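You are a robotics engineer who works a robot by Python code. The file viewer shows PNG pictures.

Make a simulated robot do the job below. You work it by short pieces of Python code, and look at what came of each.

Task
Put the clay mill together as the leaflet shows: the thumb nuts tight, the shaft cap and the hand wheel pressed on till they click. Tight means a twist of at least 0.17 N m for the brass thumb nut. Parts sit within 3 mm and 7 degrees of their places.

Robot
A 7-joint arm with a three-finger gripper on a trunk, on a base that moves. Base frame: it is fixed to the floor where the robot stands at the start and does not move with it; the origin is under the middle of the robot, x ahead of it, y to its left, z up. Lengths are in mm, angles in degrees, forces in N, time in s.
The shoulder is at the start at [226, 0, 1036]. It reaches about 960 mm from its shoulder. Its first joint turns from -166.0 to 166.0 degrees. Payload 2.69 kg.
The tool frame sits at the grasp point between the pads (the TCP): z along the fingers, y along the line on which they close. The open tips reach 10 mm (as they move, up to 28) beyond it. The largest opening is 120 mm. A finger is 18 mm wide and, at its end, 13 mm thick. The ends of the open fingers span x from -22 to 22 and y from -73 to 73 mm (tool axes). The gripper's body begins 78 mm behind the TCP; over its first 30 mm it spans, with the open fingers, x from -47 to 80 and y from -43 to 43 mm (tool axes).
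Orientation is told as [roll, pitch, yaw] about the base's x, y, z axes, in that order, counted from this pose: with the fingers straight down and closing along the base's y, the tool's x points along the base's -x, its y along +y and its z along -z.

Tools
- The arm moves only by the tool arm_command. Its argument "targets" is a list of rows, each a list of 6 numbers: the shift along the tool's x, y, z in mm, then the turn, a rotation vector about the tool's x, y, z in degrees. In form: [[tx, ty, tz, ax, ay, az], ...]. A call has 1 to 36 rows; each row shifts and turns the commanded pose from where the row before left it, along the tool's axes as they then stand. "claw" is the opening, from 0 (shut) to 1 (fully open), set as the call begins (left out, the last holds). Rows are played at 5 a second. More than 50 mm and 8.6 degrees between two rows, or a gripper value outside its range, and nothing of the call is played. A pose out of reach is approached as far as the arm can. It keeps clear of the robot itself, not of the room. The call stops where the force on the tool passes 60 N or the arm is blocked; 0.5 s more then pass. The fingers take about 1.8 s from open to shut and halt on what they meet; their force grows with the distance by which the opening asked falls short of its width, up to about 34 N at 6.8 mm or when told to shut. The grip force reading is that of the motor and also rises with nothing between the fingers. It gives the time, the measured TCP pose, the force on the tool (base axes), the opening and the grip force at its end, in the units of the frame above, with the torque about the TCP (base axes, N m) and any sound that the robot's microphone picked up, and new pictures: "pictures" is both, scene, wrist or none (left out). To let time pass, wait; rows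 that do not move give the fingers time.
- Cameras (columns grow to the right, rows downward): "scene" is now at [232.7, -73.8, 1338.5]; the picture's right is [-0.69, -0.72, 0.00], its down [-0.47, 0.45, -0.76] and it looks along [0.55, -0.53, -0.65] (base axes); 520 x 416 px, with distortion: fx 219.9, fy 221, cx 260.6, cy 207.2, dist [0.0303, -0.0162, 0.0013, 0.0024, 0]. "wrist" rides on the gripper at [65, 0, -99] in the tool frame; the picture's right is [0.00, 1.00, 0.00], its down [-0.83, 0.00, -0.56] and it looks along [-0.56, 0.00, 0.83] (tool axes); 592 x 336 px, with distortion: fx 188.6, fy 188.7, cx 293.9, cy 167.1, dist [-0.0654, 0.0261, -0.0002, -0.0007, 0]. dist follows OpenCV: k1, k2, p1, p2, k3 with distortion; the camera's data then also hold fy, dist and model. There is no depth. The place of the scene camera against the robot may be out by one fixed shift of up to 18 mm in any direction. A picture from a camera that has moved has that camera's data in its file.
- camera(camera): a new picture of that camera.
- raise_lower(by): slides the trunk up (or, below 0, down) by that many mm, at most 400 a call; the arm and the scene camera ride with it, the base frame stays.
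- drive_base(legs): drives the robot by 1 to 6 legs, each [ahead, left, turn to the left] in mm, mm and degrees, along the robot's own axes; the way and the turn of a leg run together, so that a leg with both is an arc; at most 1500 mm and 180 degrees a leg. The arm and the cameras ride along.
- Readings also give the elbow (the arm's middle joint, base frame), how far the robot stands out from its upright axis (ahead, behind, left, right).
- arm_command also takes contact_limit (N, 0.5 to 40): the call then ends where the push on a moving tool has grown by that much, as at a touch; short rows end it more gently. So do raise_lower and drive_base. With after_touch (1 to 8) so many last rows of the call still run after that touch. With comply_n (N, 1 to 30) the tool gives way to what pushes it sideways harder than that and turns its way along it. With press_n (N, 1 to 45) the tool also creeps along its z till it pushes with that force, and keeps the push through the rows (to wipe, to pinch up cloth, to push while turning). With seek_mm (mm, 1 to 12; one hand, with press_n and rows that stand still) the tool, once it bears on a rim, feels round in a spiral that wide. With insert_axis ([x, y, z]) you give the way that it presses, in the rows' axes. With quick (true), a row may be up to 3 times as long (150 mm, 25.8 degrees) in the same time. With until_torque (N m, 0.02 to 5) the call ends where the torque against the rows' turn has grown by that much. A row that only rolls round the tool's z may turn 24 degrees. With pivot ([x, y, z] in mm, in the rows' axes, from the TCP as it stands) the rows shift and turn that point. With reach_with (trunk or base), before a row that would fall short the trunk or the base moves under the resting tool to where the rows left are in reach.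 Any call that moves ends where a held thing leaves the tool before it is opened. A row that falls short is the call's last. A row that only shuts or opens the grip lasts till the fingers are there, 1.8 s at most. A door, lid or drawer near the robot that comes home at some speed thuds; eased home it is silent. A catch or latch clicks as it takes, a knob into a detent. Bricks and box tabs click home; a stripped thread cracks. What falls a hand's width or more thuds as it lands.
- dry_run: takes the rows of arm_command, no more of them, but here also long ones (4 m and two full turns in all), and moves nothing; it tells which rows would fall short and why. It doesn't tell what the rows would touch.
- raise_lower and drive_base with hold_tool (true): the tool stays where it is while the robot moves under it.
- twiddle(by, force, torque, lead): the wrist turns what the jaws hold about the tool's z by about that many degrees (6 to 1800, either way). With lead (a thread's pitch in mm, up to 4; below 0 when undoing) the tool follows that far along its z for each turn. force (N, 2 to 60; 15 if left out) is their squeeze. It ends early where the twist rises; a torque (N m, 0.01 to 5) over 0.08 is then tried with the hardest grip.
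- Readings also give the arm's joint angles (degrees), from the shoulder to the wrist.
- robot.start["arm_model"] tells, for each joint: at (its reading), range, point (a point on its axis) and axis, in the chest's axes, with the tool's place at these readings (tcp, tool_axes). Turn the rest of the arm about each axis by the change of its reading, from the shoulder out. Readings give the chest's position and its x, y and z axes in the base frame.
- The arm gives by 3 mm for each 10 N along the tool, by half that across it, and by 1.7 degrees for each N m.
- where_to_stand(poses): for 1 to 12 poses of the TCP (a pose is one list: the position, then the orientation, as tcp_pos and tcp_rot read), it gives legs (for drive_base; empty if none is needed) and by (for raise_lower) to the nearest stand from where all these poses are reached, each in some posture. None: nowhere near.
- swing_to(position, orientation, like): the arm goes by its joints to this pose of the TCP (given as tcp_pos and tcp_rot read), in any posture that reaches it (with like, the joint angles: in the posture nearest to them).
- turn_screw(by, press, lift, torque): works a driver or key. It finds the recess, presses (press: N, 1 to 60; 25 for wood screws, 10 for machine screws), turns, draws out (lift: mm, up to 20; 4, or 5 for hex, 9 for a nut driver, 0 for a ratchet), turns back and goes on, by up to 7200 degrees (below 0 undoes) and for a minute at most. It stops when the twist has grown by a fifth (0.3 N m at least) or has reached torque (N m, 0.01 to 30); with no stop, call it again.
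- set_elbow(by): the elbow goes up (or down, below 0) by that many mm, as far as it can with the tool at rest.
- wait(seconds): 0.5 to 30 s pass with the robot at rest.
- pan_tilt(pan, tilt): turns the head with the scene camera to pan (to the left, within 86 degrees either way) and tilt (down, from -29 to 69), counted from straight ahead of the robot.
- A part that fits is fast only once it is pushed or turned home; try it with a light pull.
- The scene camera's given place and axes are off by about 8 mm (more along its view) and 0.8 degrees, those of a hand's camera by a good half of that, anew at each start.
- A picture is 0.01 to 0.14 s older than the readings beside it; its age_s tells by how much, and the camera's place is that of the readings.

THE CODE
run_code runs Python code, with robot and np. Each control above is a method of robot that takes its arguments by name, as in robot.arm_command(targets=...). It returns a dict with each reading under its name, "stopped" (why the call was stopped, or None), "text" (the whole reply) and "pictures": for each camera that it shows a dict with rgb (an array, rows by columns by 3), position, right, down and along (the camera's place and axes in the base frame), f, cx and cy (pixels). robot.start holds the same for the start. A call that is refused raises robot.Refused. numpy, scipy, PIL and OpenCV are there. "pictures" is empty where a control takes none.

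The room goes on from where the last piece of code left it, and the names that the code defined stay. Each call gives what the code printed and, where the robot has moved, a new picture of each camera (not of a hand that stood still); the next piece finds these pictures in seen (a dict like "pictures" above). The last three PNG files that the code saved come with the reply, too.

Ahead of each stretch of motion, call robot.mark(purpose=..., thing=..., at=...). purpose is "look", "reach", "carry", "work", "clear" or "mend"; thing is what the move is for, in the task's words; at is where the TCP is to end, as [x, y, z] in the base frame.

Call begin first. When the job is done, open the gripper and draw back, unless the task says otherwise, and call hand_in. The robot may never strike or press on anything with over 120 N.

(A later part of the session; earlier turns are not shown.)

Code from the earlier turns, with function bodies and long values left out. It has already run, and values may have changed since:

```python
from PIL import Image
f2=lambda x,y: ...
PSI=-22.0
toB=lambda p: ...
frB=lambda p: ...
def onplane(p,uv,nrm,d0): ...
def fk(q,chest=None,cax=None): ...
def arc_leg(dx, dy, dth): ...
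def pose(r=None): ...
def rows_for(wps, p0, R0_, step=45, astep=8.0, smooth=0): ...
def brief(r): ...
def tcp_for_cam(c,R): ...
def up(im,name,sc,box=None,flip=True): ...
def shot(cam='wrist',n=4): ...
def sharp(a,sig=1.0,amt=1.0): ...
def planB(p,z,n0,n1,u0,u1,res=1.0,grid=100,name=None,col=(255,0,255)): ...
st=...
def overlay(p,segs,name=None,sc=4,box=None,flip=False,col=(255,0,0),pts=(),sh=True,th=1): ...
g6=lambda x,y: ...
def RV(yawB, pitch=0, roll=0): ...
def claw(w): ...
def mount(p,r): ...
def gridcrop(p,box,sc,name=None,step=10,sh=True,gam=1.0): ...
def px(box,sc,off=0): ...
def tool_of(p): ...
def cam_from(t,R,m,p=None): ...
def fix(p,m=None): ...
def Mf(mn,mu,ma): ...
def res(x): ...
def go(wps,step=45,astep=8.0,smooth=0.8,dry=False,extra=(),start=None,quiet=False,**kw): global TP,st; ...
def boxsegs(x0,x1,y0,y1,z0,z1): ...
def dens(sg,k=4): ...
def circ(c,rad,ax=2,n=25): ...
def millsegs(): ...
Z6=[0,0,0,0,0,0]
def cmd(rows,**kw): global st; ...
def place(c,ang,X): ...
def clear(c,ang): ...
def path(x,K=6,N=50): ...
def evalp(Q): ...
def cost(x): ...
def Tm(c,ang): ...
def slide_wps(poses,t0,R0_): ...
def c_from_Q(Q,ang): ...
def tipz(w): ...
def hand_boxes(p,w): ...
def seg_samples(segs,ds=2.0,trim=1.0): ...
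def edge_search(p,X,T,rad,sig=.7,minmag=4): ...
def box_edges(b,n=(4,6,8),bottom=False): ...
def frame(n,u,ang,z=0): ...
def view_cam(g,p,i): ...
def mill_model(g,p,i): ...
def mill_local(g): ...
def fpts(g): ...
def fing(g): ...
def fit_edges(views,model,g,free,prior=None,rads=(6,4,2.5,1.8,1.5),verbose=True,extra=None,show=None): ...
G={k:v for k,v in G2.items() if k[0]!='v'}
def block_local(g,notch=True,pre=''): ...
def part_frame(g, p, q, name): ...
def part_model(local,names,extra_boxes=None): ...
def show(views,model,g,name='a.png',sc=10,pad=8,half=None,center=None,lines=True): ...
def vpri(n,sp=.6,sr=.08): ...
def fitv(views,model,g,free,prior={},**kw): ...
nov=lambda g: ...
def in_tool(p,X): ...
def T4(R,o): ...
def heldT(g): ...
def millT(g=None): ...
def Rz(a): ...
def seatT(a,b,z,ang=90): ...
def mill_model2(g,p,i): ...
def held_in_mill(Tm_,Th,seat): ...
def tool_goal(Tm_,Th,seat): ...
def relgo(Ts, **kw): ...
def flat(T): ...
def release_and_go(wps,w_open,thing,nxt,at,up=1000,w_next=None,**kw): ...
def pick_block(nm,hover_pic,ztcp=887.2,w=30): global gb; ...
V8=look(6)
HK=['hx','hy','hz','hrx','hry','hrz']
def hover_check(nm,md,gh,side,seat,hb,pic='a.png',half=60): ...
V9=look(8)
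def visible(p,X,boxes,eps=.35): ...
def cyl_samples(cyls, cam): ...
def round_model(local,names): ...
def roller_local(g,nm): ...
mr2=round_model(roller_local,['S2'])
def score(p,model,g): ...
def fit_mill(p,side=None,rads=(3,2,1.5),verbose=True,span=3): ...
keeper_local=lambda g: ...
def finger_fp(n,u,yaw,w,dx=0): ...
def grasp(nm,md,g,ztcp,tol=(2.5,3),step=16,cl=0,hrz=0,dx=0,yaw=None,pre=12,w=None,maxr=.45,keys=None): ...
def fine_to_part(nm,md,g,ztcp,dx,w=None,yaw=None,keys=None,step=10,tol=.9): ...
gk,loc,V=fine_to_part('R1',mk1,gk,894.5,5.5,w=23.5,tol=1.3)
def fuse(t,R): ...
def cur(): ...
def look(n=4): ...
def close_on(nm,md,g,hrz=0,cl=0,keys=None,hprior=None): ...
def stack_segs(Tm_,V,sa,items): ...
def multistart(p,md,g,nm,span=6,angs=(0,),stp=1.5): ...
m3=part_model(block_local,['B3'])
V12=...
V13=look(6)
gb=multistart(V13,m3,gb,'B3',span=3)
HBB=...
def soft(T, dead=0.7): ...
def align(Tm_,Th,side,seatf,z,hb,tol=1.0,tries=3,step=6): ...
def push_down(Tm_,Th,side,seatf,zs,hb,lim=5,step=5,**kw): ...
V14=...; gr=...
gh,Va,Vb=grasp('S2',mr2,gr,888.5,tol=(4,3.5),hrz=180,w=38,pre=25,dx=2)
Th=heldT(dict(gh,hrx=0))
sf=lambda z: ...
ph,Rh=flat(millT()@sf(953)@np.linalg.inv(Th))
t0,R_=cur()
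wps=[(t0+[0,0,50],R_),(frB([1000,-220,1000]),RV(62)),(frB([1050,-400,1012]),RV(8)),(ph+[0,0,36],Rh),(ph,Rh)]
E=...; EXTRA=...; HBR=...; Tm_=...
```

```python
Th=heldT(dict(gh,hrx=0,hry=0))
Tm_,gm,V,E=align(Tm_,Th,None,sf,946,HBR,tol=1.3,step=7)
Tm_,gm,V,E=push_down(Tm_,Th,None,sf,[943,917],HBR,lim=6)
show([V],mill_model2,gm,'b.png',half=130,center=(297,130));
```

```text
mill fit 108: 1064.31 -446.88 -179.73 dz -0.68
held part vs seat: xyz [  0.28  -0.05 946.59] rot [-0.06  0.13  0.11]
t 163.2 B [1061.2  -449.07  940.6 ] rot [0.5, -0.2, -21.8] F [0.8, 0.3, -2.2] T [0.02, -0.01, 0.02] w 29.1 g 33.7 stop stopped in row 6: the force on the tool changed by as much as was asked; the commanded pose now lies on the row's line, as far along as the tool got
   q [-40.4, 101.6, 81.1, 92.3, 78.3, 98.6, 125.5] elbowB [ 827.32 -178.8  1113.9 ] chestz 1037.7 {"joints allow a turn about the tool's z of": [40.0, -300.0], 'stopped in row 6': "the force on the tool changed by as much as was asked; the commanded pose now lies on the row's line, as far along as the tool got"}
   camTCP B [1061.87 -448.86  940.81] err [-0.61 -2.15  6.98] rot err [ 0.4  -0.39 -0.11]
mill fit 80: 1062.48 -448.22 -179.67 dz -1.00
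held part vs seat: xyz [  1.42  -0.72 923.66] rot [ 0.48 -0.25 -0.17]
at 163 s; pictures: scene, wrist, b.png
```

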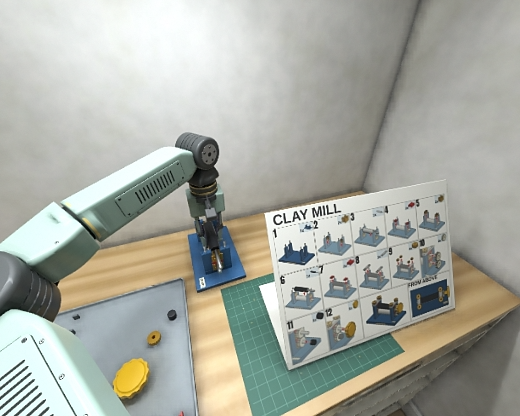

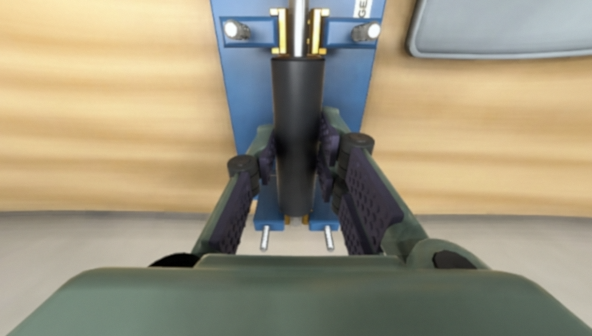

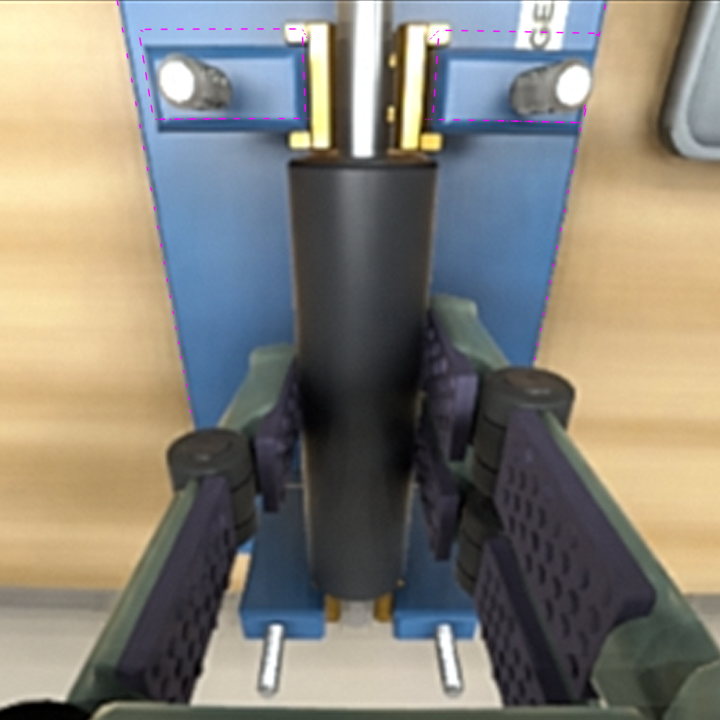

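```python
gk.update(R3n=770,R3u=-48,R3a=17,R4n=725,R4u=-326,R4a=0)
mk3=part_model(keeper_local,['R3']);mk4=part_model(keeper_local,['R4'])
gk=multistart(V13,mk3,gk,'R3',angs=(-6,0,6),span=4.5);gk=multistart(V13,mk4,gk,'R4',angs=(-6,0,6),span=7.5)
def plate_local(g,nm):
    b=(-g['pL'],g['pL'],-g['pW'],g['pW'],0,g['pH'])
    cy=[(2,0,g['pH'],g['pr'],0,0,20,[sx*g['pS'],0,0]) for sx in (-1,1)]
    return cy,[b],box_edges(b,(30,9,2),bottom=True)
gp=dict(pL=36,pW=9,pH=6,pr=3.4,pS=24.8,ztray=854,P1n=798,P1u=-99,P1a=-8,P2n=806,P2u=-8,P2a=-2)
mp1=round_model(plate_local,['P1']);mp2=round_model(plate_local,['P2']);mpp=round_model(plate_local,['P1','P2'])
gp=multistart(V12,mp1,gp,'P1',span=4.5);gp=multistart(V13,mp2,gp,'P2',span=4.5)
vs=[V12,V13,V9,V8,V14]
gp2=fitv(vs,mpp,gp,list(gp),prior=dict(ztray=(854,.6),pH=2.,pr=.6),rads=(2.5,1.8,1.3,1.2));gp=nov(gp2)
Image.fromarray(np.hstack([show([V13],mk3,gk,None)[::2,::2],show([V13],mk4,gk,None)[::2,::2],show([V12],mp1,gp,None)[::2,::2],show([V13],mp2,gp,None)[::2,::2]])).save('a.png')
overlay(V13,[frB(np.c_[f,np.full(5,860)]) for f in finger_fp(gk['R3n'],gk['R3u'],gk['R3a'],26,2)],'b.png',6,(100,20,300,150));
```

```text
R3 score 104 767.32 -47.20 14.01
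R4 score 75 721.53 -322.91 1.41
P1 score 93 798.84 -98.57 -9.31
P2 score 64 805.72 -6.08 -2.24
n 959 med|r| 0.20 pL=37.01(0.10) pW=9.15(0.04) pH=7.41(0.09) pr=3.31(0.04) pS=24.98(0.08) ztray=854.02(0.41) P1n=797.57(0.30) P1u=-98.57(0.31) P1a=-9.59(0.09) P2n=806.76(0.32) P2u=-6.30(0.48) P2a=-1.62(0.16) _r=0.25(18.97)
at 163 s; pictures: a.png, b.png
```

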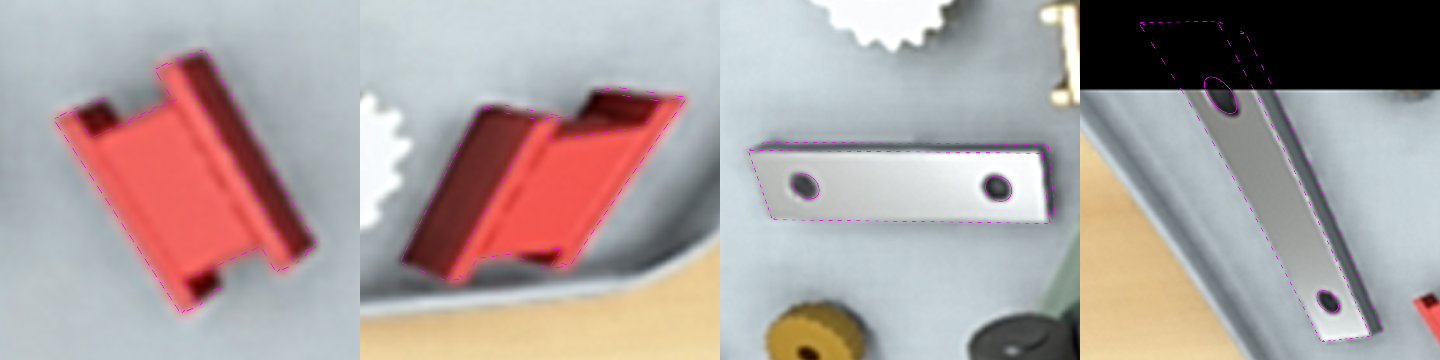

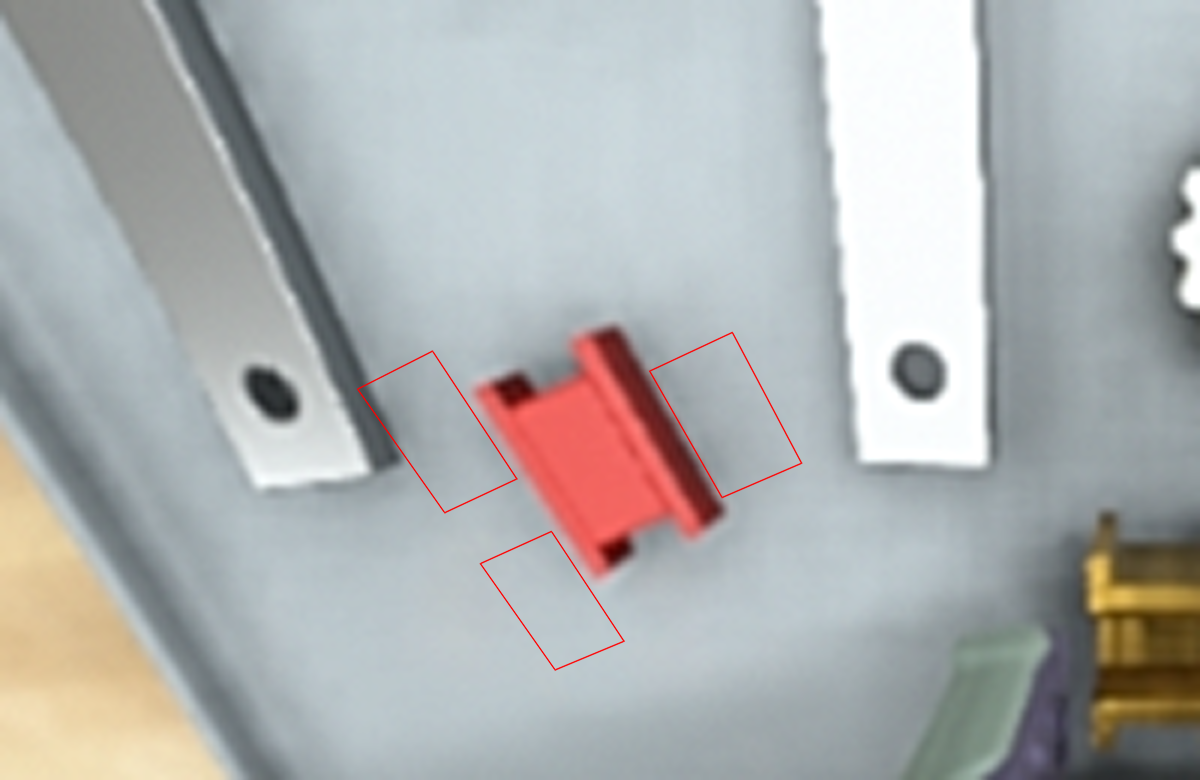

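```python
G['ws']=25.0
pg=frB([gk['R3n'],gk['R3u'],887.5]);Rg=RV(gk['R3a']);pg=pg+Rg@[3,0,0]
wps=[(frB([930,-270,1000]),RV(8)),(pg+[0,0,60],Rg),(pg+[0,0,20],Rg)]
if go([(cur()[0]+[0,0,70],cur()[1])]+wps+[(pg,Rg)],dry=True):
    r=release_and_go(wps,42,"black roller","third red keeper",pg,w_next=25.5,up=995)
    V15=look(6)
    gk=multistart(V15,mk3,gk,'R3',span=3)
    overlay(V15,[frB(np.c_[f,np.full(5,860)]) for f in finger_fp(gk['R3n'],gk['R3u'],gk['R3a'],25.5,3)],'a.png',6,(200,50,400,200))
```

```text
14 rows every row is in reach
t 167.6 B [762.33 -51.04 906.4 ] rot [-0.3, 0.1, -8.1] F [0.2, -0.3, 0.4] T [0.0, 0.01, 0.02] w 25.4 g 0.1 stop None
   q [-116.4, 94.7, 76.2, 120.6, 78.3, 99.4, 159.7] elbowB [ 406.15  -42.66 1076.2 ] chestz 1038.9 {"joints allow a turn about the tool's z of": [10.0, -150.0]}
   camTCP B [762.92 -49.68 906.87] err [-1.49 -1.75 -0.63] rot err [-0.34  0.29 -0.15]
R3 score 72 767.34 -48.28 13.88
at 168 s; pictures: scene, wrist, a.png
```

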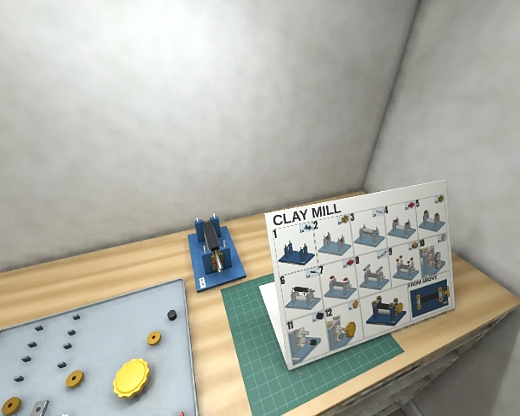

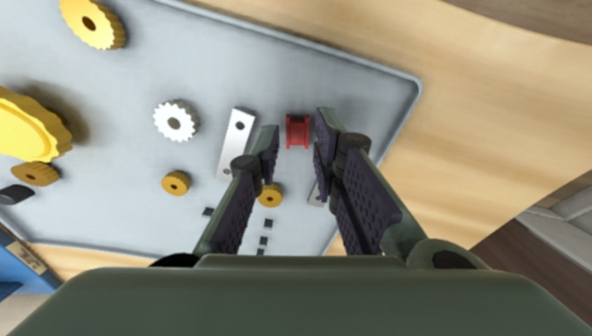

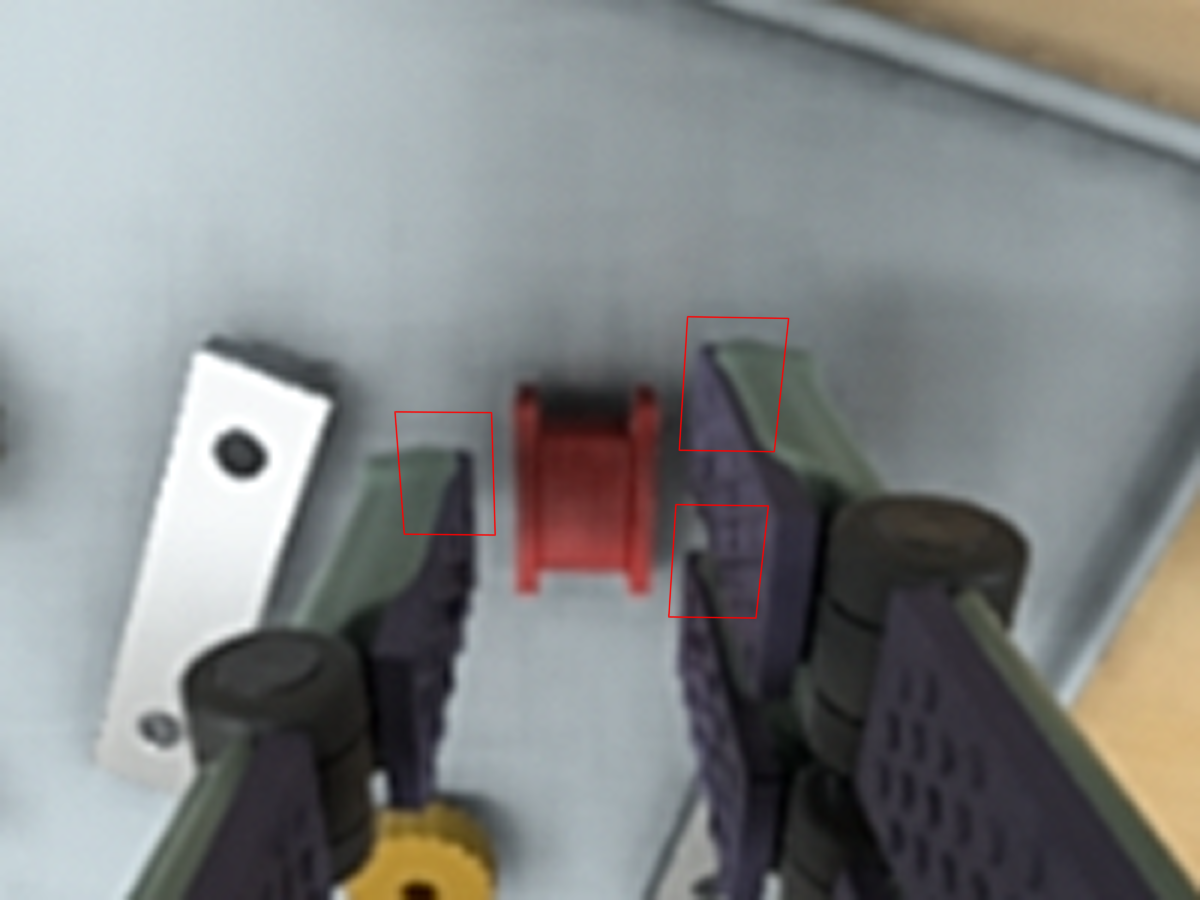

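```python
def part_loc(nm,md,g,keys=None,n=3):
    V=look(n);g=fit_edges([V],md,g,keys or [nm+'n',nm+'u',nm+'a'],rads=(3,2,1.5),verbose=False)
    loc=in_tool(V,frB([g[nm+'n'],g[nm+'u'],g.get(nm+'z',g['ztray'])]));print('part in tool',loc,'fit %.2f'%g['_r']);return g,loc,V
def sink_to(nm,md,g,hz,dx,keys=None,tol=.9,step=7):
    g,loc,V=part_loc(nm,md,g,keys)
    d=soft(T4(np.eye(3),[loc[0]+dx,loc[1]+.25,loc[2]-hz]),.5)[:3,3];n=max(2,int(np.ceil(d[2]/step)))
    cmd([[d[0],d[1],d[2]/n,0,0,0]]+[[0,0,d[2]/n,0,0,0]]*(n-1),contact_limit=4)
    g,loc,V=part_loc(nm,md,g,keys)
    if abs(loc[2]-hz)>tol and not st['stopped'] and g['_r']<.45:
        cmd([[0,0,loc[2]-hz,0,0,0]],contact_limit=4);g,loc,V=part_loc(nm,md,g,keys)
    return g,loc,V
gk,loc,V=sink_to('R3',mk3,gk,33.2,3)
if abs(loc[0]+3)<2.5 and abs(loc[1])<2.5 and gk['_r']<.45:
    gh,Vb=close_on('R3',mk3,gk)
    Th=heldT(dict(gh,hrx=0,hry=0))
    sf=lambda z:seatT(-G['D'],0,G['zt']+z)
    G.update(mn=1064.9,mu=-447.6)
    ph,Rh=flat(millT()@sf(8)@np.linalg.inv(Th))
    t0,R_=cur()
    robot.mark(purpose="carry",thing="red keeper",at=list(ph-[0,0,12]))
    wps=[(t0+[0,0,35],R_),(frB([830,-130,970]),RV(25)),(frB([1060,-370,1015]),RV(80)),(ph+[0,0,36],Rh),(ph,Rh)]
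    if abs(st['width']-19.2)<1 and go(wps,dry=True):
        r=go(wps,smooth=.6)
        EXTRA+=[(-56,56,-15.5,15.5,908,938.7),(-80,120,-5.5,5.5,918,928.5)]
        HBK=[(-14+gh['hx'],14+gh['hx'],-10,10,22,34)]
        V,Tm_,gh5,E=hover_check('R3',mk3,gh,-1,sf(0),HBK)
```

```text
part in tool [-4.85  0.64 52.85] fit 0.19
t 168.8 B [766.04 -49.01 886.4 ] rot [-0.4, 0.3, -8.1] F [0.7, 0.0, -0.6] T [0.0, 0.01, -0.01] w 25.4 g 0.1 stop None
   q [-116.3, 93.4, 78.7, 121.2, 80.8, 98.1, 159.7] elbowB [ 409.49  -40.77 1065.5 ] chestz 1038.9 {"joints allow a turn about the tool's z of": [10.0, -190.0]}
part in tool [-2.71 -0.05 32.58] fit 0.20
part in tool [-2.72 -0.05 32.58]
t 169.8 B [766.04 -49.01 886.5 ] rot [-0.4, 0.3, -8.1] F [0.0, 0.0, -0.9] T [-0.02, -0.01, 0.01] w 19.2 g 34.0 stop None
   q [-116.3, 93.4, 78.7, 121.2, 80.8, 98.1, 159.6] elbowB [ 409.49  -40.77 1065.5 ] chestz 1038.9 {'mean force': [-0.17, 0.18, 0.14], "joints allow a turn about the tool's z of": [10.0, -190.0]}
n 68 med|r| 0.21 hx=-2.66(0.23) hy=-0.15(0.12) hz=32.44(0.37) hrx=0.04(0.64) hry=0.36(0.65) hrz=-0.32(0.44)
14 rows every row is in reach
t 172.9 B [1131.25 -451.07  977.1 ] rot [-0.5, -0.3, 68.7] F [0.1, -1.1, 0.2] T [0.0, 0.02, 0.02] w 19.2 g 34.1 stop None
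   q [-31.2, 110.2, 90.4, 71.5, 71.2, 95.9, 47.5] elbowB [ 842.05 -239.82 1163.1 ] chestz 1038.8 {"joints allow a turn about the tool's z of": [120.0, -220.0]}
   camTCP B [1132.02 -450.69  977.46] err [ 1.42 -0.66 -1.31] rot err [ 0.12 -0.51  0.19]
mill fit 145: 1065.38 -447.93 -179.71 dz -1.06
n 71 med|r| 0.25 hx=-2.86(0.19) hy=-0.21(0.12) hz=32.42(0.29) hrx=-0.03(0.48) hry=0.32(0.46) hrz=-0.48(0.46)
held part vs seat: xyz [0.01 1.22 5.68] rot [ 0.36  0.72 -0.07]
at 173 s; pictures: scene, wrist, a.png
```

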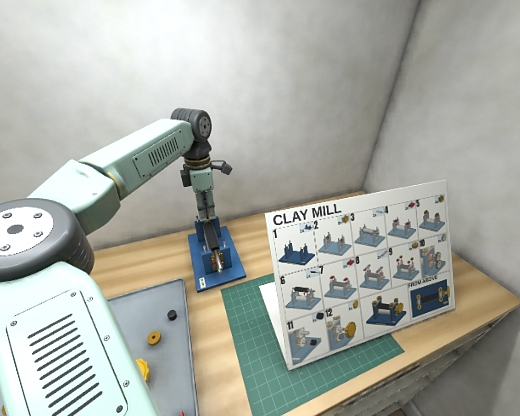

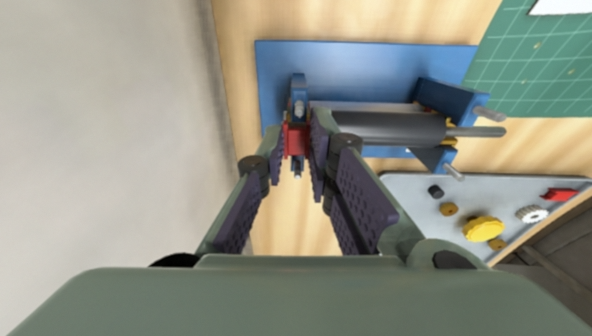

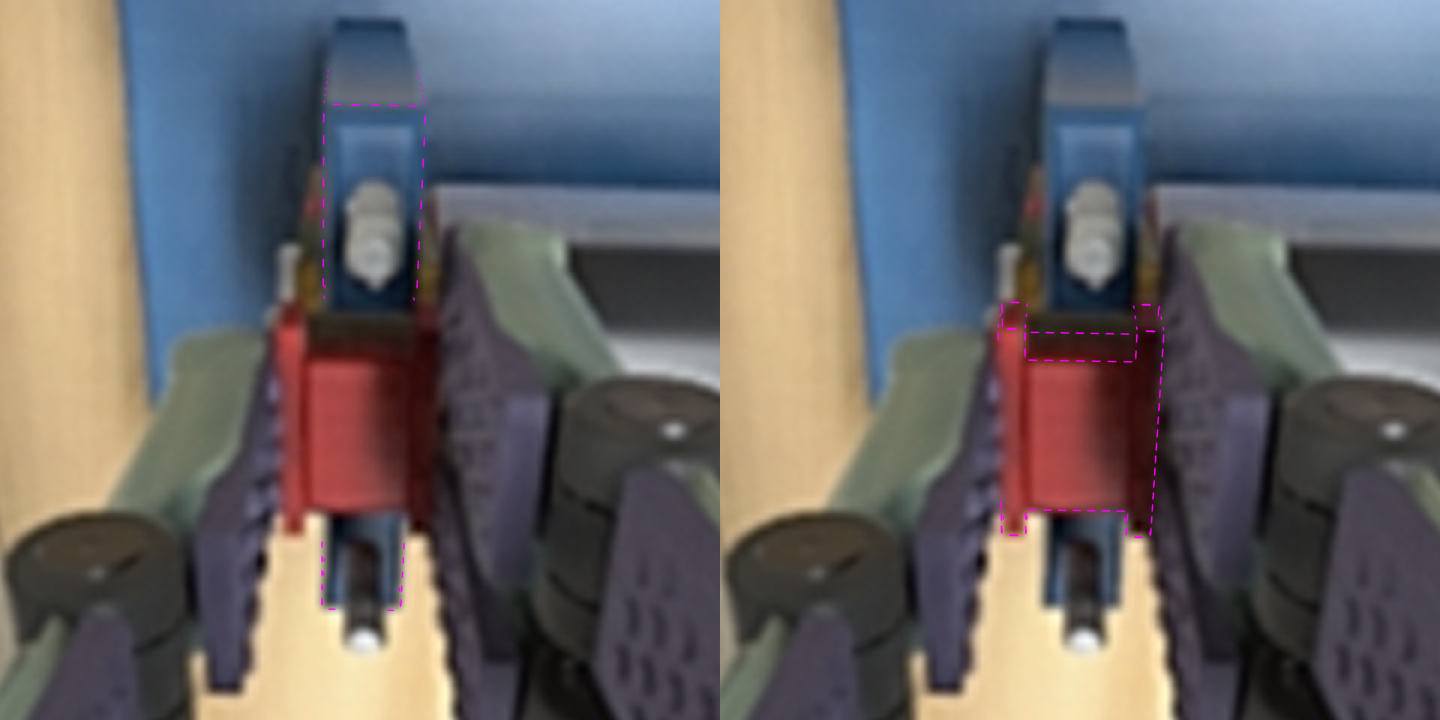

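```python
Th=heldT(dict(gh,hrx=0,hry=0,hx=gh['hx']+.1))
Tm_,gm,V,E=push_down(Tm_,Th,-1,sf,[2.5,-6.5],HBK,lim=3.5,step=2)
V['held']='R3';g2=fit_edges([V],mk3,gh5,HK,prior=dict(hz=.5,hrx=1.,hry=1.),rads=(2,1.5))
show([V],mk3,g2,'a.png',half=55,center=(297,135));
```

```text
t 174.6 B [1131.73 -451.2   966.3 ] rot [0.3, 0.1, 68.6] F [-0.1, -0.7, -1.1] T [-0.01, 0.03, -0.01] w 19.2 g 34.3 stop None
   q [-31.5, 109.3, 90.7, 72.0, 71.2, 95.3, 47.6] elbowB [ 844.58 -238.59 1157.9 ] chestz 1038.9 {"joints allow a turn about the tool's z of": [120.0, -220.0]}
   camTCP B [1132.25 -449.73  967.05] err [0.91 0.7  1.72] rot err [ 0.03  0.22 -0.06]
mill fit 151: 1066.29 -448.48 -179.79 dz -0.67
held part vs seat: xyz [-1.02  0.2  -4.4 ] rot [-0.12 -0.08  0.02]
n 71 med|r| 0.16 hx=-2.97(0.26) hy=0.01(0.16) hz=32.40(0.43) hrx=-0.49(0.87) hry=0.67(0.75) hrz=0.65(0.52)
at 175 s; pictures: scene, wrist, a.png
```

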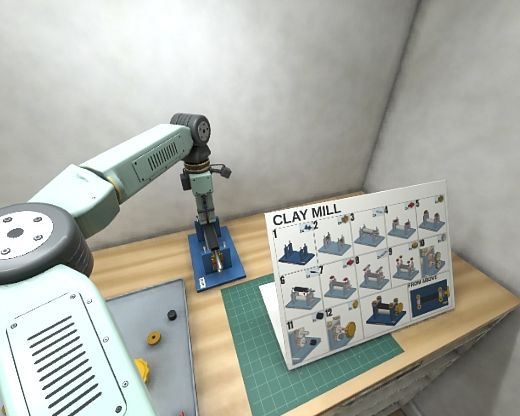

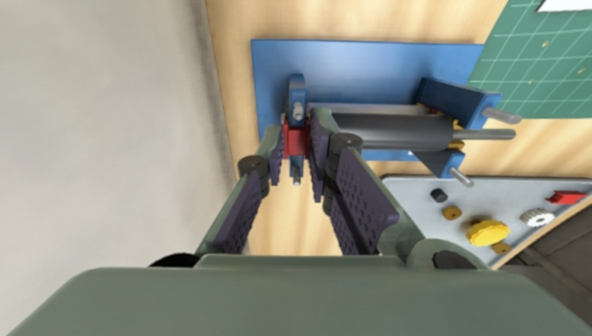

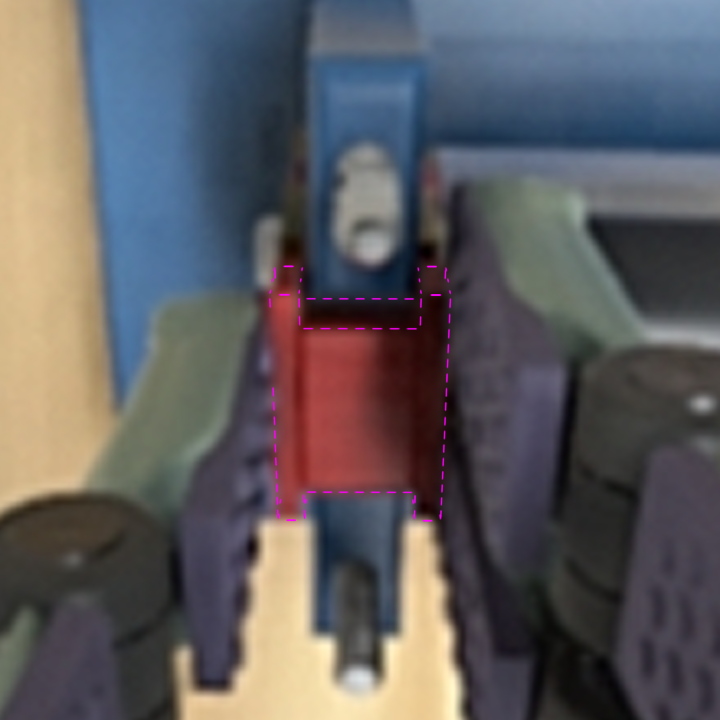

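```python
r=cmd([[.5,0,.9,0,0,0],[0,0,.9,0,0,0]],contact_limit=3)
t0,R_=cur()
robot.mark(purpose="clear",thing="red keeper",at=list(frB([1040,-430,1005])))
r=cmd([Z6],claw=claw(27))
r=go([(np.array([t0[0],t0[1],1010]),R_),(frB([1040,-430,1008]),RV(92))],smooth=.45)
V=look(6);Tm_,gm=fit_mill(V)
overlay(V,stack_segs(Tm_,V,-1,[(906.3,928.3),(928.3,937.8)]),'b.png',9,(130,60,240,160));
```

```text
t 175.7 B [1131.1  -450.16  967.  ] rot [0.3, 0.0, 68.6] F [0.9, -0.8, -0.2] T [-0.01, 0.01, 0.04] w 19.2 g 33.7 stop stopped in row 2: the force on the tool changed by as much as was asked; the commanded pose now lies on the row's line, as far along as the tool got
   q [-31.5, 109.4, 90.6, 71.9, 71.2, 95.4, 47.6] elbowB [ 844.58 -238.59 1157.9 ] chestz 1038.8 {"joints allow a turn about the tool's z of": [120.0, -220.0], 'stopped in row 2': "the force on the tool changed by as much as was asked; the commanded pose now lies on the row's line, as far along as the tool got"}
t 176.2 B [1130.68 -449.14  968.6 ] rot [0.3, 0.0, 68.6] F [0.0, 0.0, -0.1] T [-0.01, 0.05, 0.0] w 27.3 g 0.0 stop None
   q [-31.5, 109.5, 90.6, 71.8, 71.1, 95.6, 47.6] elbowB [ 844.58 -238.59 1157.9 ] chestz 1038.8 {'mean force': [0.09, 0.2, -0.1], "joints allow a turn about the tool's z of": [120.0, -220.0]}
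t 177.3 B [1038.68 -430.45 1007.6 ] rot [-0.4, 0.0, 69.6] F [1.1, -0.4, -0.6] T [-0.01, 0.02, 0.02] w 27.3 g 0.1 stop None
   q [-45.8, 113.4, 81.1, 93.3, 66.3, 96.6, 37.0] elbowB [ 789.46 -174.25 1184.8 ] chestz 1038.5 {"joints allow a turn about the tool's z of": [140.0, -210.0]}
   camTCP B [1039.05 -429.9  1008.64] err [-0.95  0.1   0.64] rot err [-0.13 -0.34 -0.39]
mill fit 166: 1065.47 -447.93 -179.60 dz 0.14
at 177 s; pictures: scene, wrist, b.png
```

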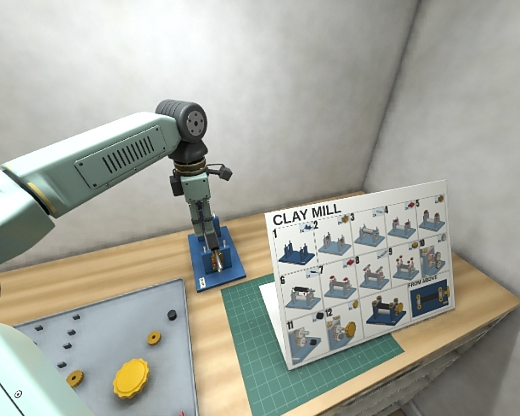

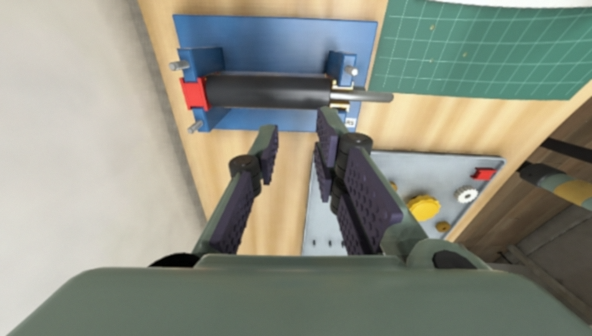

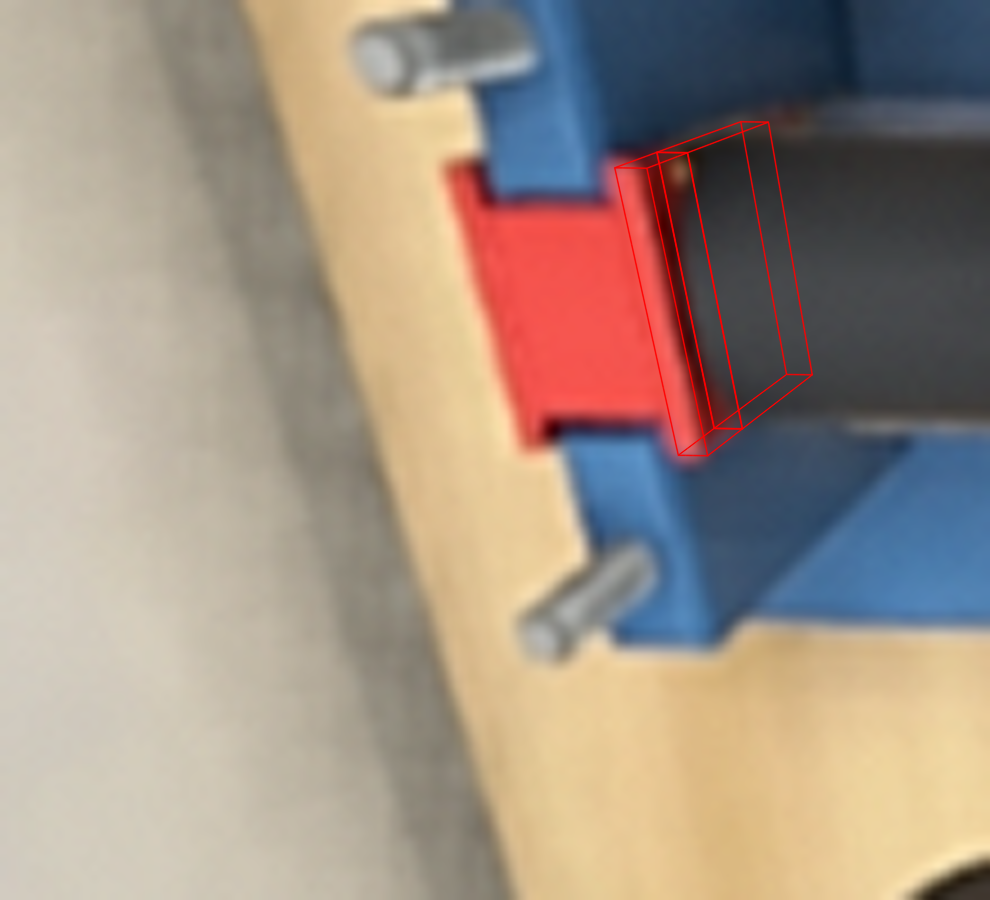

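```python
robot.mark(purpose="reach",thing="last red keeper",at=list(frB([728,-323,887])))
r=robot.drive_base(legs=[[0,0,-35]],hold_tool=True);st=r;brief(r)
print(r['robot x, y, heading'],toB(r['robot x, y, heading'][:2]+[0]))
tcp,Rt,pts=fk(r['joint angles'],np.array(r['chest position']),r['chest axes']);print(toB(pts[[1,3,5]]))
r=robot.pan_tilt(pan=42,tilt=40);st=r
V=look(4);Tm_,gm=fit_mill(V,span=6)
pg=frB([729,-323,887.5]);Rg=RV(181.4)
for Rg in (RV(181.4),RV(1.4)):
    wps=[(frB([900,-350,1000]),RV((92+np.degrees(np.arctan2(-toB(Rg[:,0])[1],-toB(Rg[:,0])[0]))%360)/2)),(pg+[0,0,70],Rg),(pg+[0,0,22],Rg),(pg,Rg)]
    go(wps,dry=True)
```

```text
t 182.8 B [1037.13 -427.95 1007.5 ] rot [-0.1, 0.2, 69.9] F [0.5, 0.2, -0.1] T [0.03, -0.02, -0.02] w 27.3 g 0.1 stop None
   q [-87.6, 108.6, 80.1, 82.1, 72.4, 101.6, 54.7] elbowB [ 724.67 -263.74 1157.8 ] chestz 1038.4 {}
[143.7, -468.6, -57.5] [ 308.78 -380.65    0.  ]
[[ 491.64 -509.15 1038.4 ]
 [ 727.56 -262.81 1158.9 ]
 [1038.16 -427.83 1243.24]]
mill fit 170: 1065.26 -446.63 -179.55 dz -0.26
13 rows would fall short: row 9, 10, 11, 12 (row 9: the arm would meet the robot's body; short by 31.0 mm and 8.0 degrees; another posture of the arm reaches the last pose; with reach_with the robot looks for a place from which the rows are in reach)
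13 rows would fall short: row 9, 10, 11, 12 (row 9: the arm would meet the robot's body; short by 31.0 mm and 8.0 degrees; another posture of the arm reaches the last pose; with reach_with the robot looks for a place from which the rows are in reach)
at 184 s; pictures: scene, wrist
```

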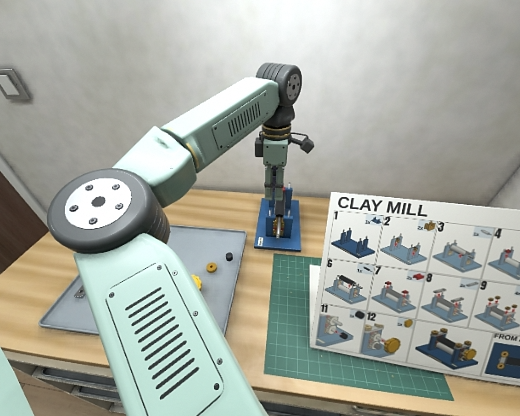

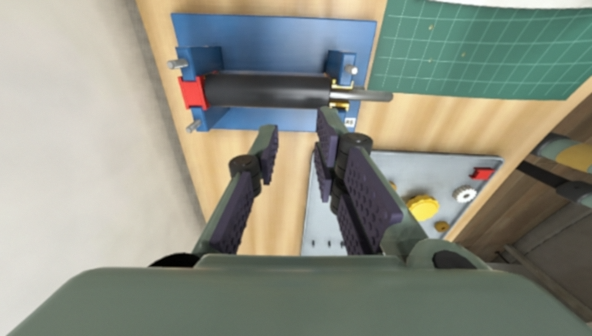

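```python
def drive_to(n,u,hdgB,**kw):
    global st
    x,y,h=st['robot x, y, heading'];d=Rz(-h)@(frB([n,u,0])-[x,y,0])
    leg=arc_leg(d[0],d[1],hdgB+PSI-h);print('leg',np.round(leg,1))
    st=robot.drive_base(legs=[leg],**kw);brief(st);print(toB(st['robot x, y, heading'][:2]+[0]),st['robot x, y, heading'][2]-PSI)
    tcp,Rt,pts=fk(st['joint angles'],np.array(st['chest position']),st['chest axes']);print(toB(pts[[1,3,5]]))
robot.mark(purpose="mend",thing="stand for the last red keeper",at=list(frB([728,-323,887])))
drive_to(295,-515,0,hold_tool=True)
st=robot.pan_tilt(pan=12,tilt=40)
V=look(4);Tm_,gm=fit_mill(V,span=6)
for yw in (181.4,1.4):
    Rg=RV(yw);wps=[(frB([900,-350,1000]),RV((92+yw)/2)),(pg+[0,0,70],Rg),(pg+[0,0,22],Rg),(pg,Rg)]
    go(wps,dry=True)
```

```text
leg [  28.3 -134.3   35.5]
t 190.1 B [1038.48 -425.68 1010.5 ] rot [-0.1, 0.1, 70.0] F [1.0, -0.7, 0.5] T [0.04, -0.02, 0.01] w 27.3 g 0.1 stop None
   q [-56.8, 110.3, 79.5, 88.6, 69.5, 100.1, 52.7] elbowB [ 730.97 -244.37 1169.2 ] chestz 1038.5 {}
[ 293.72 -510.76    0.  ] -0.10000000000000142
[[ 520.09 -509.11 1038.51]
 [ 732.27 -246.97 1169.44]
 [1038.16 -424.08 1246.19]]
mill fit 184: 1065.88 -448.19 -179.60 dz -0.53
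13 rows every row is in reach
13 rows every row is in reach
at 191 s; pictures: scene, wrist
```

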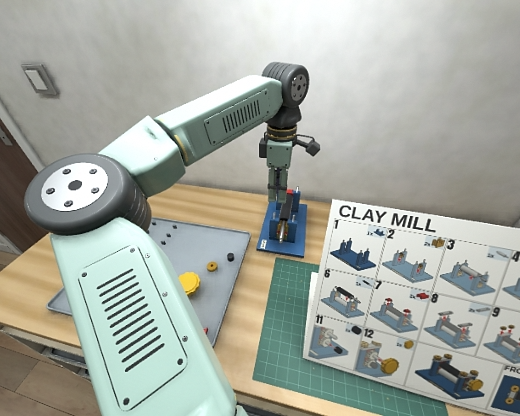

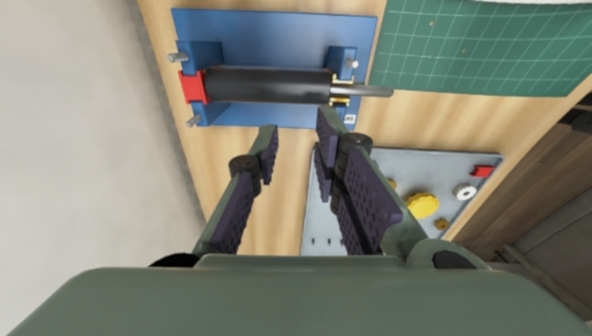

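```python
robot.mark(purpose="reach",thing="last red keeper",at=list(pg))
Rg=RV(1.4)
r=go([(frB([900,-350,1000]),RV(47)),(pg+[0,0,70],Rg),(pg+[0,0,22],Rg)],smooth=.6,claw=claw(24.5))
V16=look(8)
gk=multistart(V16,mk4,gk,'R4',span=4.5)
overlay(V16,[frB(np.c_[f,np.full(5,860)]) for f in finger_fp(gk['R4n'],gk['R4u'],gk['R4a'],24.5,-7)],'a.png',7,(210,50,390,180))
Image.fromarray(np.hstack([planB(V16,z,680,780,-380,-250,0.2,10) for z in (854,864)])).save('b.png')
```

```text
t 194.5 B [ 729.43 -324.37  910.9 ] rot [-0.1, 0.1, -20.5] F [-0.5, -0.2, -0.5] T [-0.02, -0.01, -0.02] w 24.1 g 0.0 stop None
   q [-114.1, 97.7, 70.1, 142.2, 69.3, 95.8, 148.2] elbowB [ 404.35 -171.41 1097.2 ] chestz 1038.1 {"joints allow a turn about the tool's z of": [30.0, -70.0]}
   camTCP B [ 729.47 -324.08  911.97] err [ 0.47 -1.08  2.47] rot err [-0.06  0.15 -0.06]
R4 score 81 723.32 -322.76 1.13
at 194 s; pictures: scene, wrist, a.png, b.png
```

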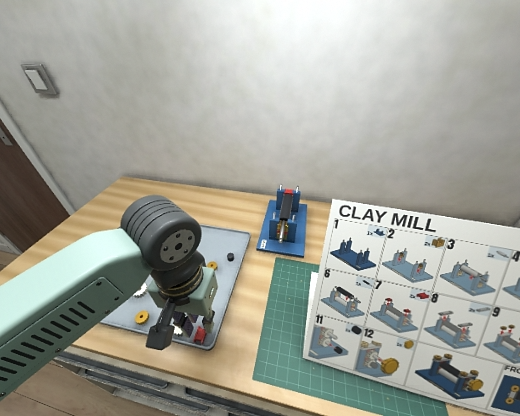

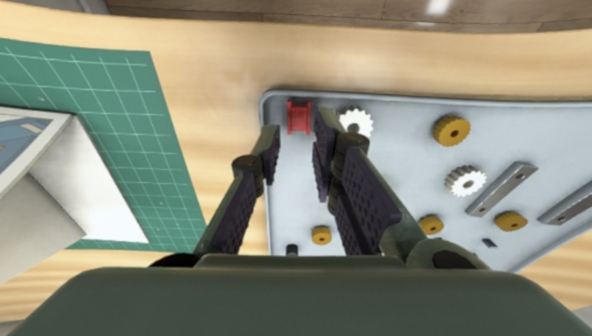

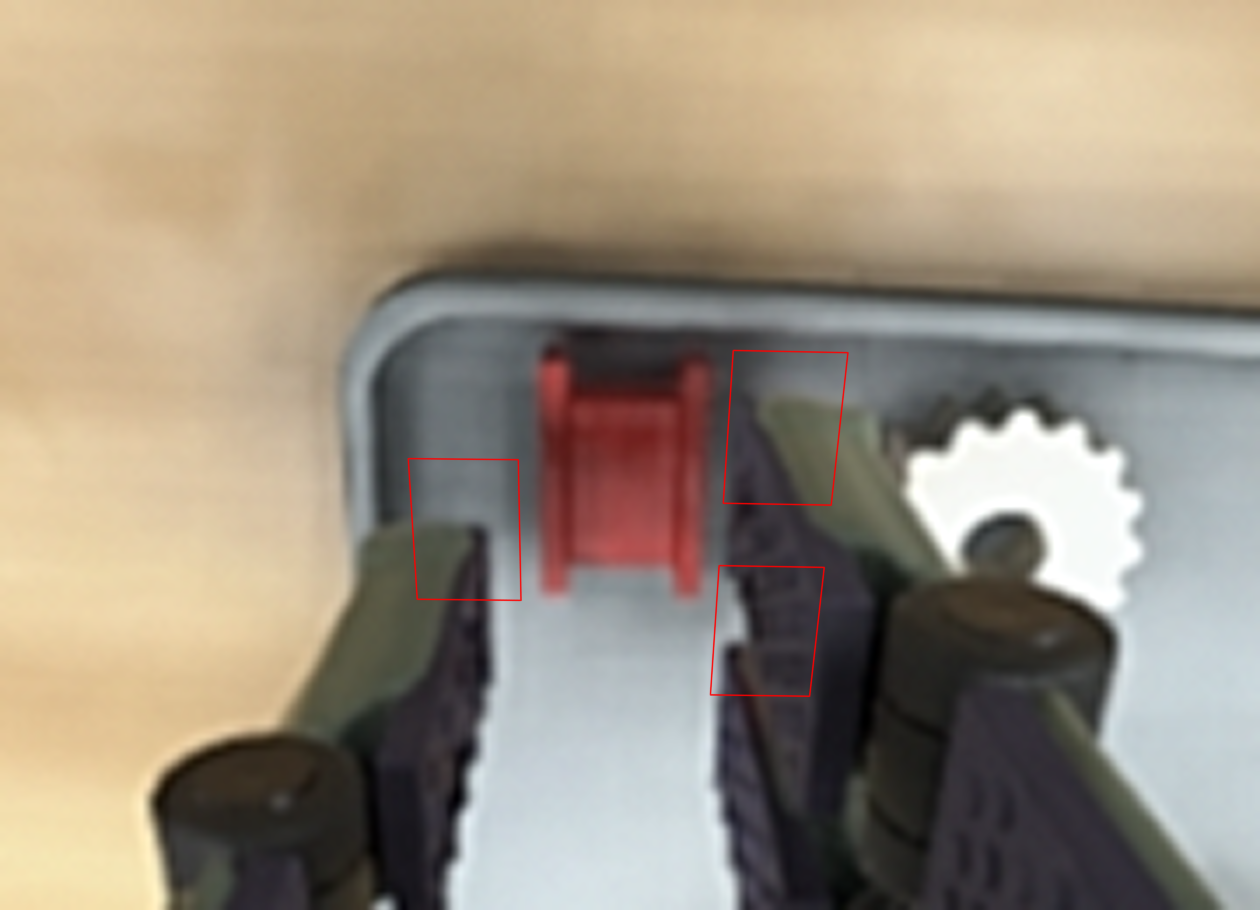

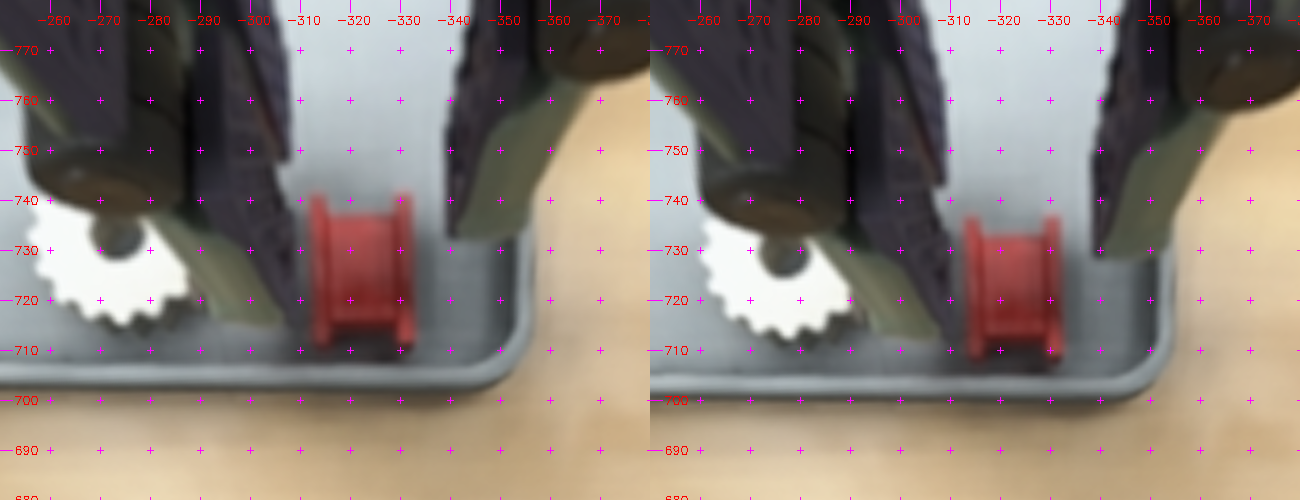

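```python
gk,loc,V=part_loc('R4',mk4,gk)
d=soft(T4(np.eye(3),[loc[0]-6.6,loc[1]+.25,loc[2]-42]),.5)[:3,3]
cmd([[d[0],d[1],d[2]/2,0,0,0],[0,0,d[2]/2,0,0,0]])
gk,loc,V=sink_to('R4',mk4,gk,33.2,-6.6,step=4)
if abs(loc[0]-6.6)<2 and abs(loc[1])<2.2 and gk['_r']<.45 and loc[2]<34.3:
    gh,Vb=close_on('R4',mk4,gk)
    Th=heldT(dict(gh,hrx=0,hry=0))
    sf=lambda z:seatT(G['D'],0,G['zt']+z)
    G.update(mn=1065.5,mu=-447.9,ma=-179.65)
    ph,Rh=flat(millT()@sf(8)@np.linalg.inv(Th))
    t0,R_=cur()
    robot.mark(purpose="carry",thing="red keeper",at=list(ph-[0,0,12]))
    wps=[(t0+[0,0,40],R_),(frB([800,-340,975]),RV(20)),(frB([950,-410,1012]),RV(75)),(ph+[0,0,36],Rh),(ph,Rh)]
    if abs(st['width']-19.2)<1 and go(wps,dry=True):
        r=go(wps,smooth=.6)
        EXTRA+=[(-G['D']-9.7,-G['D']+9.7,-14.2,14.2,G['zb'],939)]
        HBK=[(-14+gh['hx'],14+gh['hx'],-10,10,22,34)]
        V,Tm_,gh5,E=hover_check('R4',mk4,gh,1,sf(0),HBK)
```

```text
part in tool [ 6.01  1.57 57.98] fit 0.23
t 195.2 B [ 728.92 -321.77  895.  ] rot [-0.1, 0.1, -20.5] F [0.8, -0.4, 0.1] T [0.02, 0.04, 0.04] w 24.1 g 0.0 stop None
   q [-114.4, 96.5, 73.0, 143.0, 72.3, 94.9, 148.4] elbowB [ 402.59 -172.66 1089.6 ] chestz 1038.1 {"joints allow a turn about the tool's z of": [30.0, -90.0]}
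part in tool [ 5.42 -0.64 41.83] fit 0.22
t 196.2 B [ 729.9  -322.88  886.7 ] rot [-0.1, 0.2, -20.5] F [0.3, -0.1, 0.9] T [0.04, 0.0, 0.02] w 24.1 g 0.0 stop None
   q [-114.3, 96.0, 74.5, 143.3, 73.8, 94.4, 148.2] elbowB [ 405.49 -171.27 1081.6 ] chestz 1038.1 {"joints allow a turn about the tool's z of": [20.0, -100.0]}
part in tool [ 6.88 -0.89 32.51] fit 0.21
part in tool [ 6.87 -0.89 32.51]
t 197.4 B [ 729.81 -322.92  886.7 ] rot [0.0, 0.1, -20.5] F [-0.3, 0.3, 0.5] T [0.02, 0.02, 0.0] w 19.3 g 33.8 stop None
   q [-114.3, 96.0, 74.5, 143.3, 73.8, 94.4, 148.2] elbowB [ 405.49 -171.27 1081.6 ] chestz 1038.1 {'mean force': [0.26, -0.14, 0.11], "joints allow a turn about the tool's z of": [20.0, -100.0]}
n 74 med|r| 0.15 hx=6.82(0.21) hy=-0.22(0.11) hz=32.50(0.36) hrx=-0.03(0.64) hry=0.09(0.63) hrz=-0.20(0.40)
13 rows every row is in reach
t 200.5 B [ 997.68 -441.08  979.3 ] rot [0.0, 0.0, 68.6] F [0.7, 0.5, 0.1] T [0.05, 0.01, 0.02] w 19.3 g 33.7 stop None
   q [-61.8, 110.4, 80.5, 100.5, 68.1, 95.0, 48.1] elbowB [ 709.21 -229.76 1169.1 ] chestz 1038.7 {"joints allow a turn about the tool's z of": [120.0, -220.0]}
   camTCP B [ 998.51 -440.16  979.85] err [-0.88  1.33  1.01] rot err [-0.04  0.04 -0.04]
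mill fit 153: 1064.37 -447.67 -179.71 dz -0.60
n 82 med|r| 0.22 hx=6.74(0.15) hy=-0.42(0.10) hz=32.57(0.28) hrx=-0.00(0.47) hry=0.13(0.46) hrz=-0.28(0.38)
held part vs seat: xyz [-1.03  0.48  8.36] rot [ 0.04  0.01 -0.06]
at 200 s; pictures: scene, wrist, a.png
```

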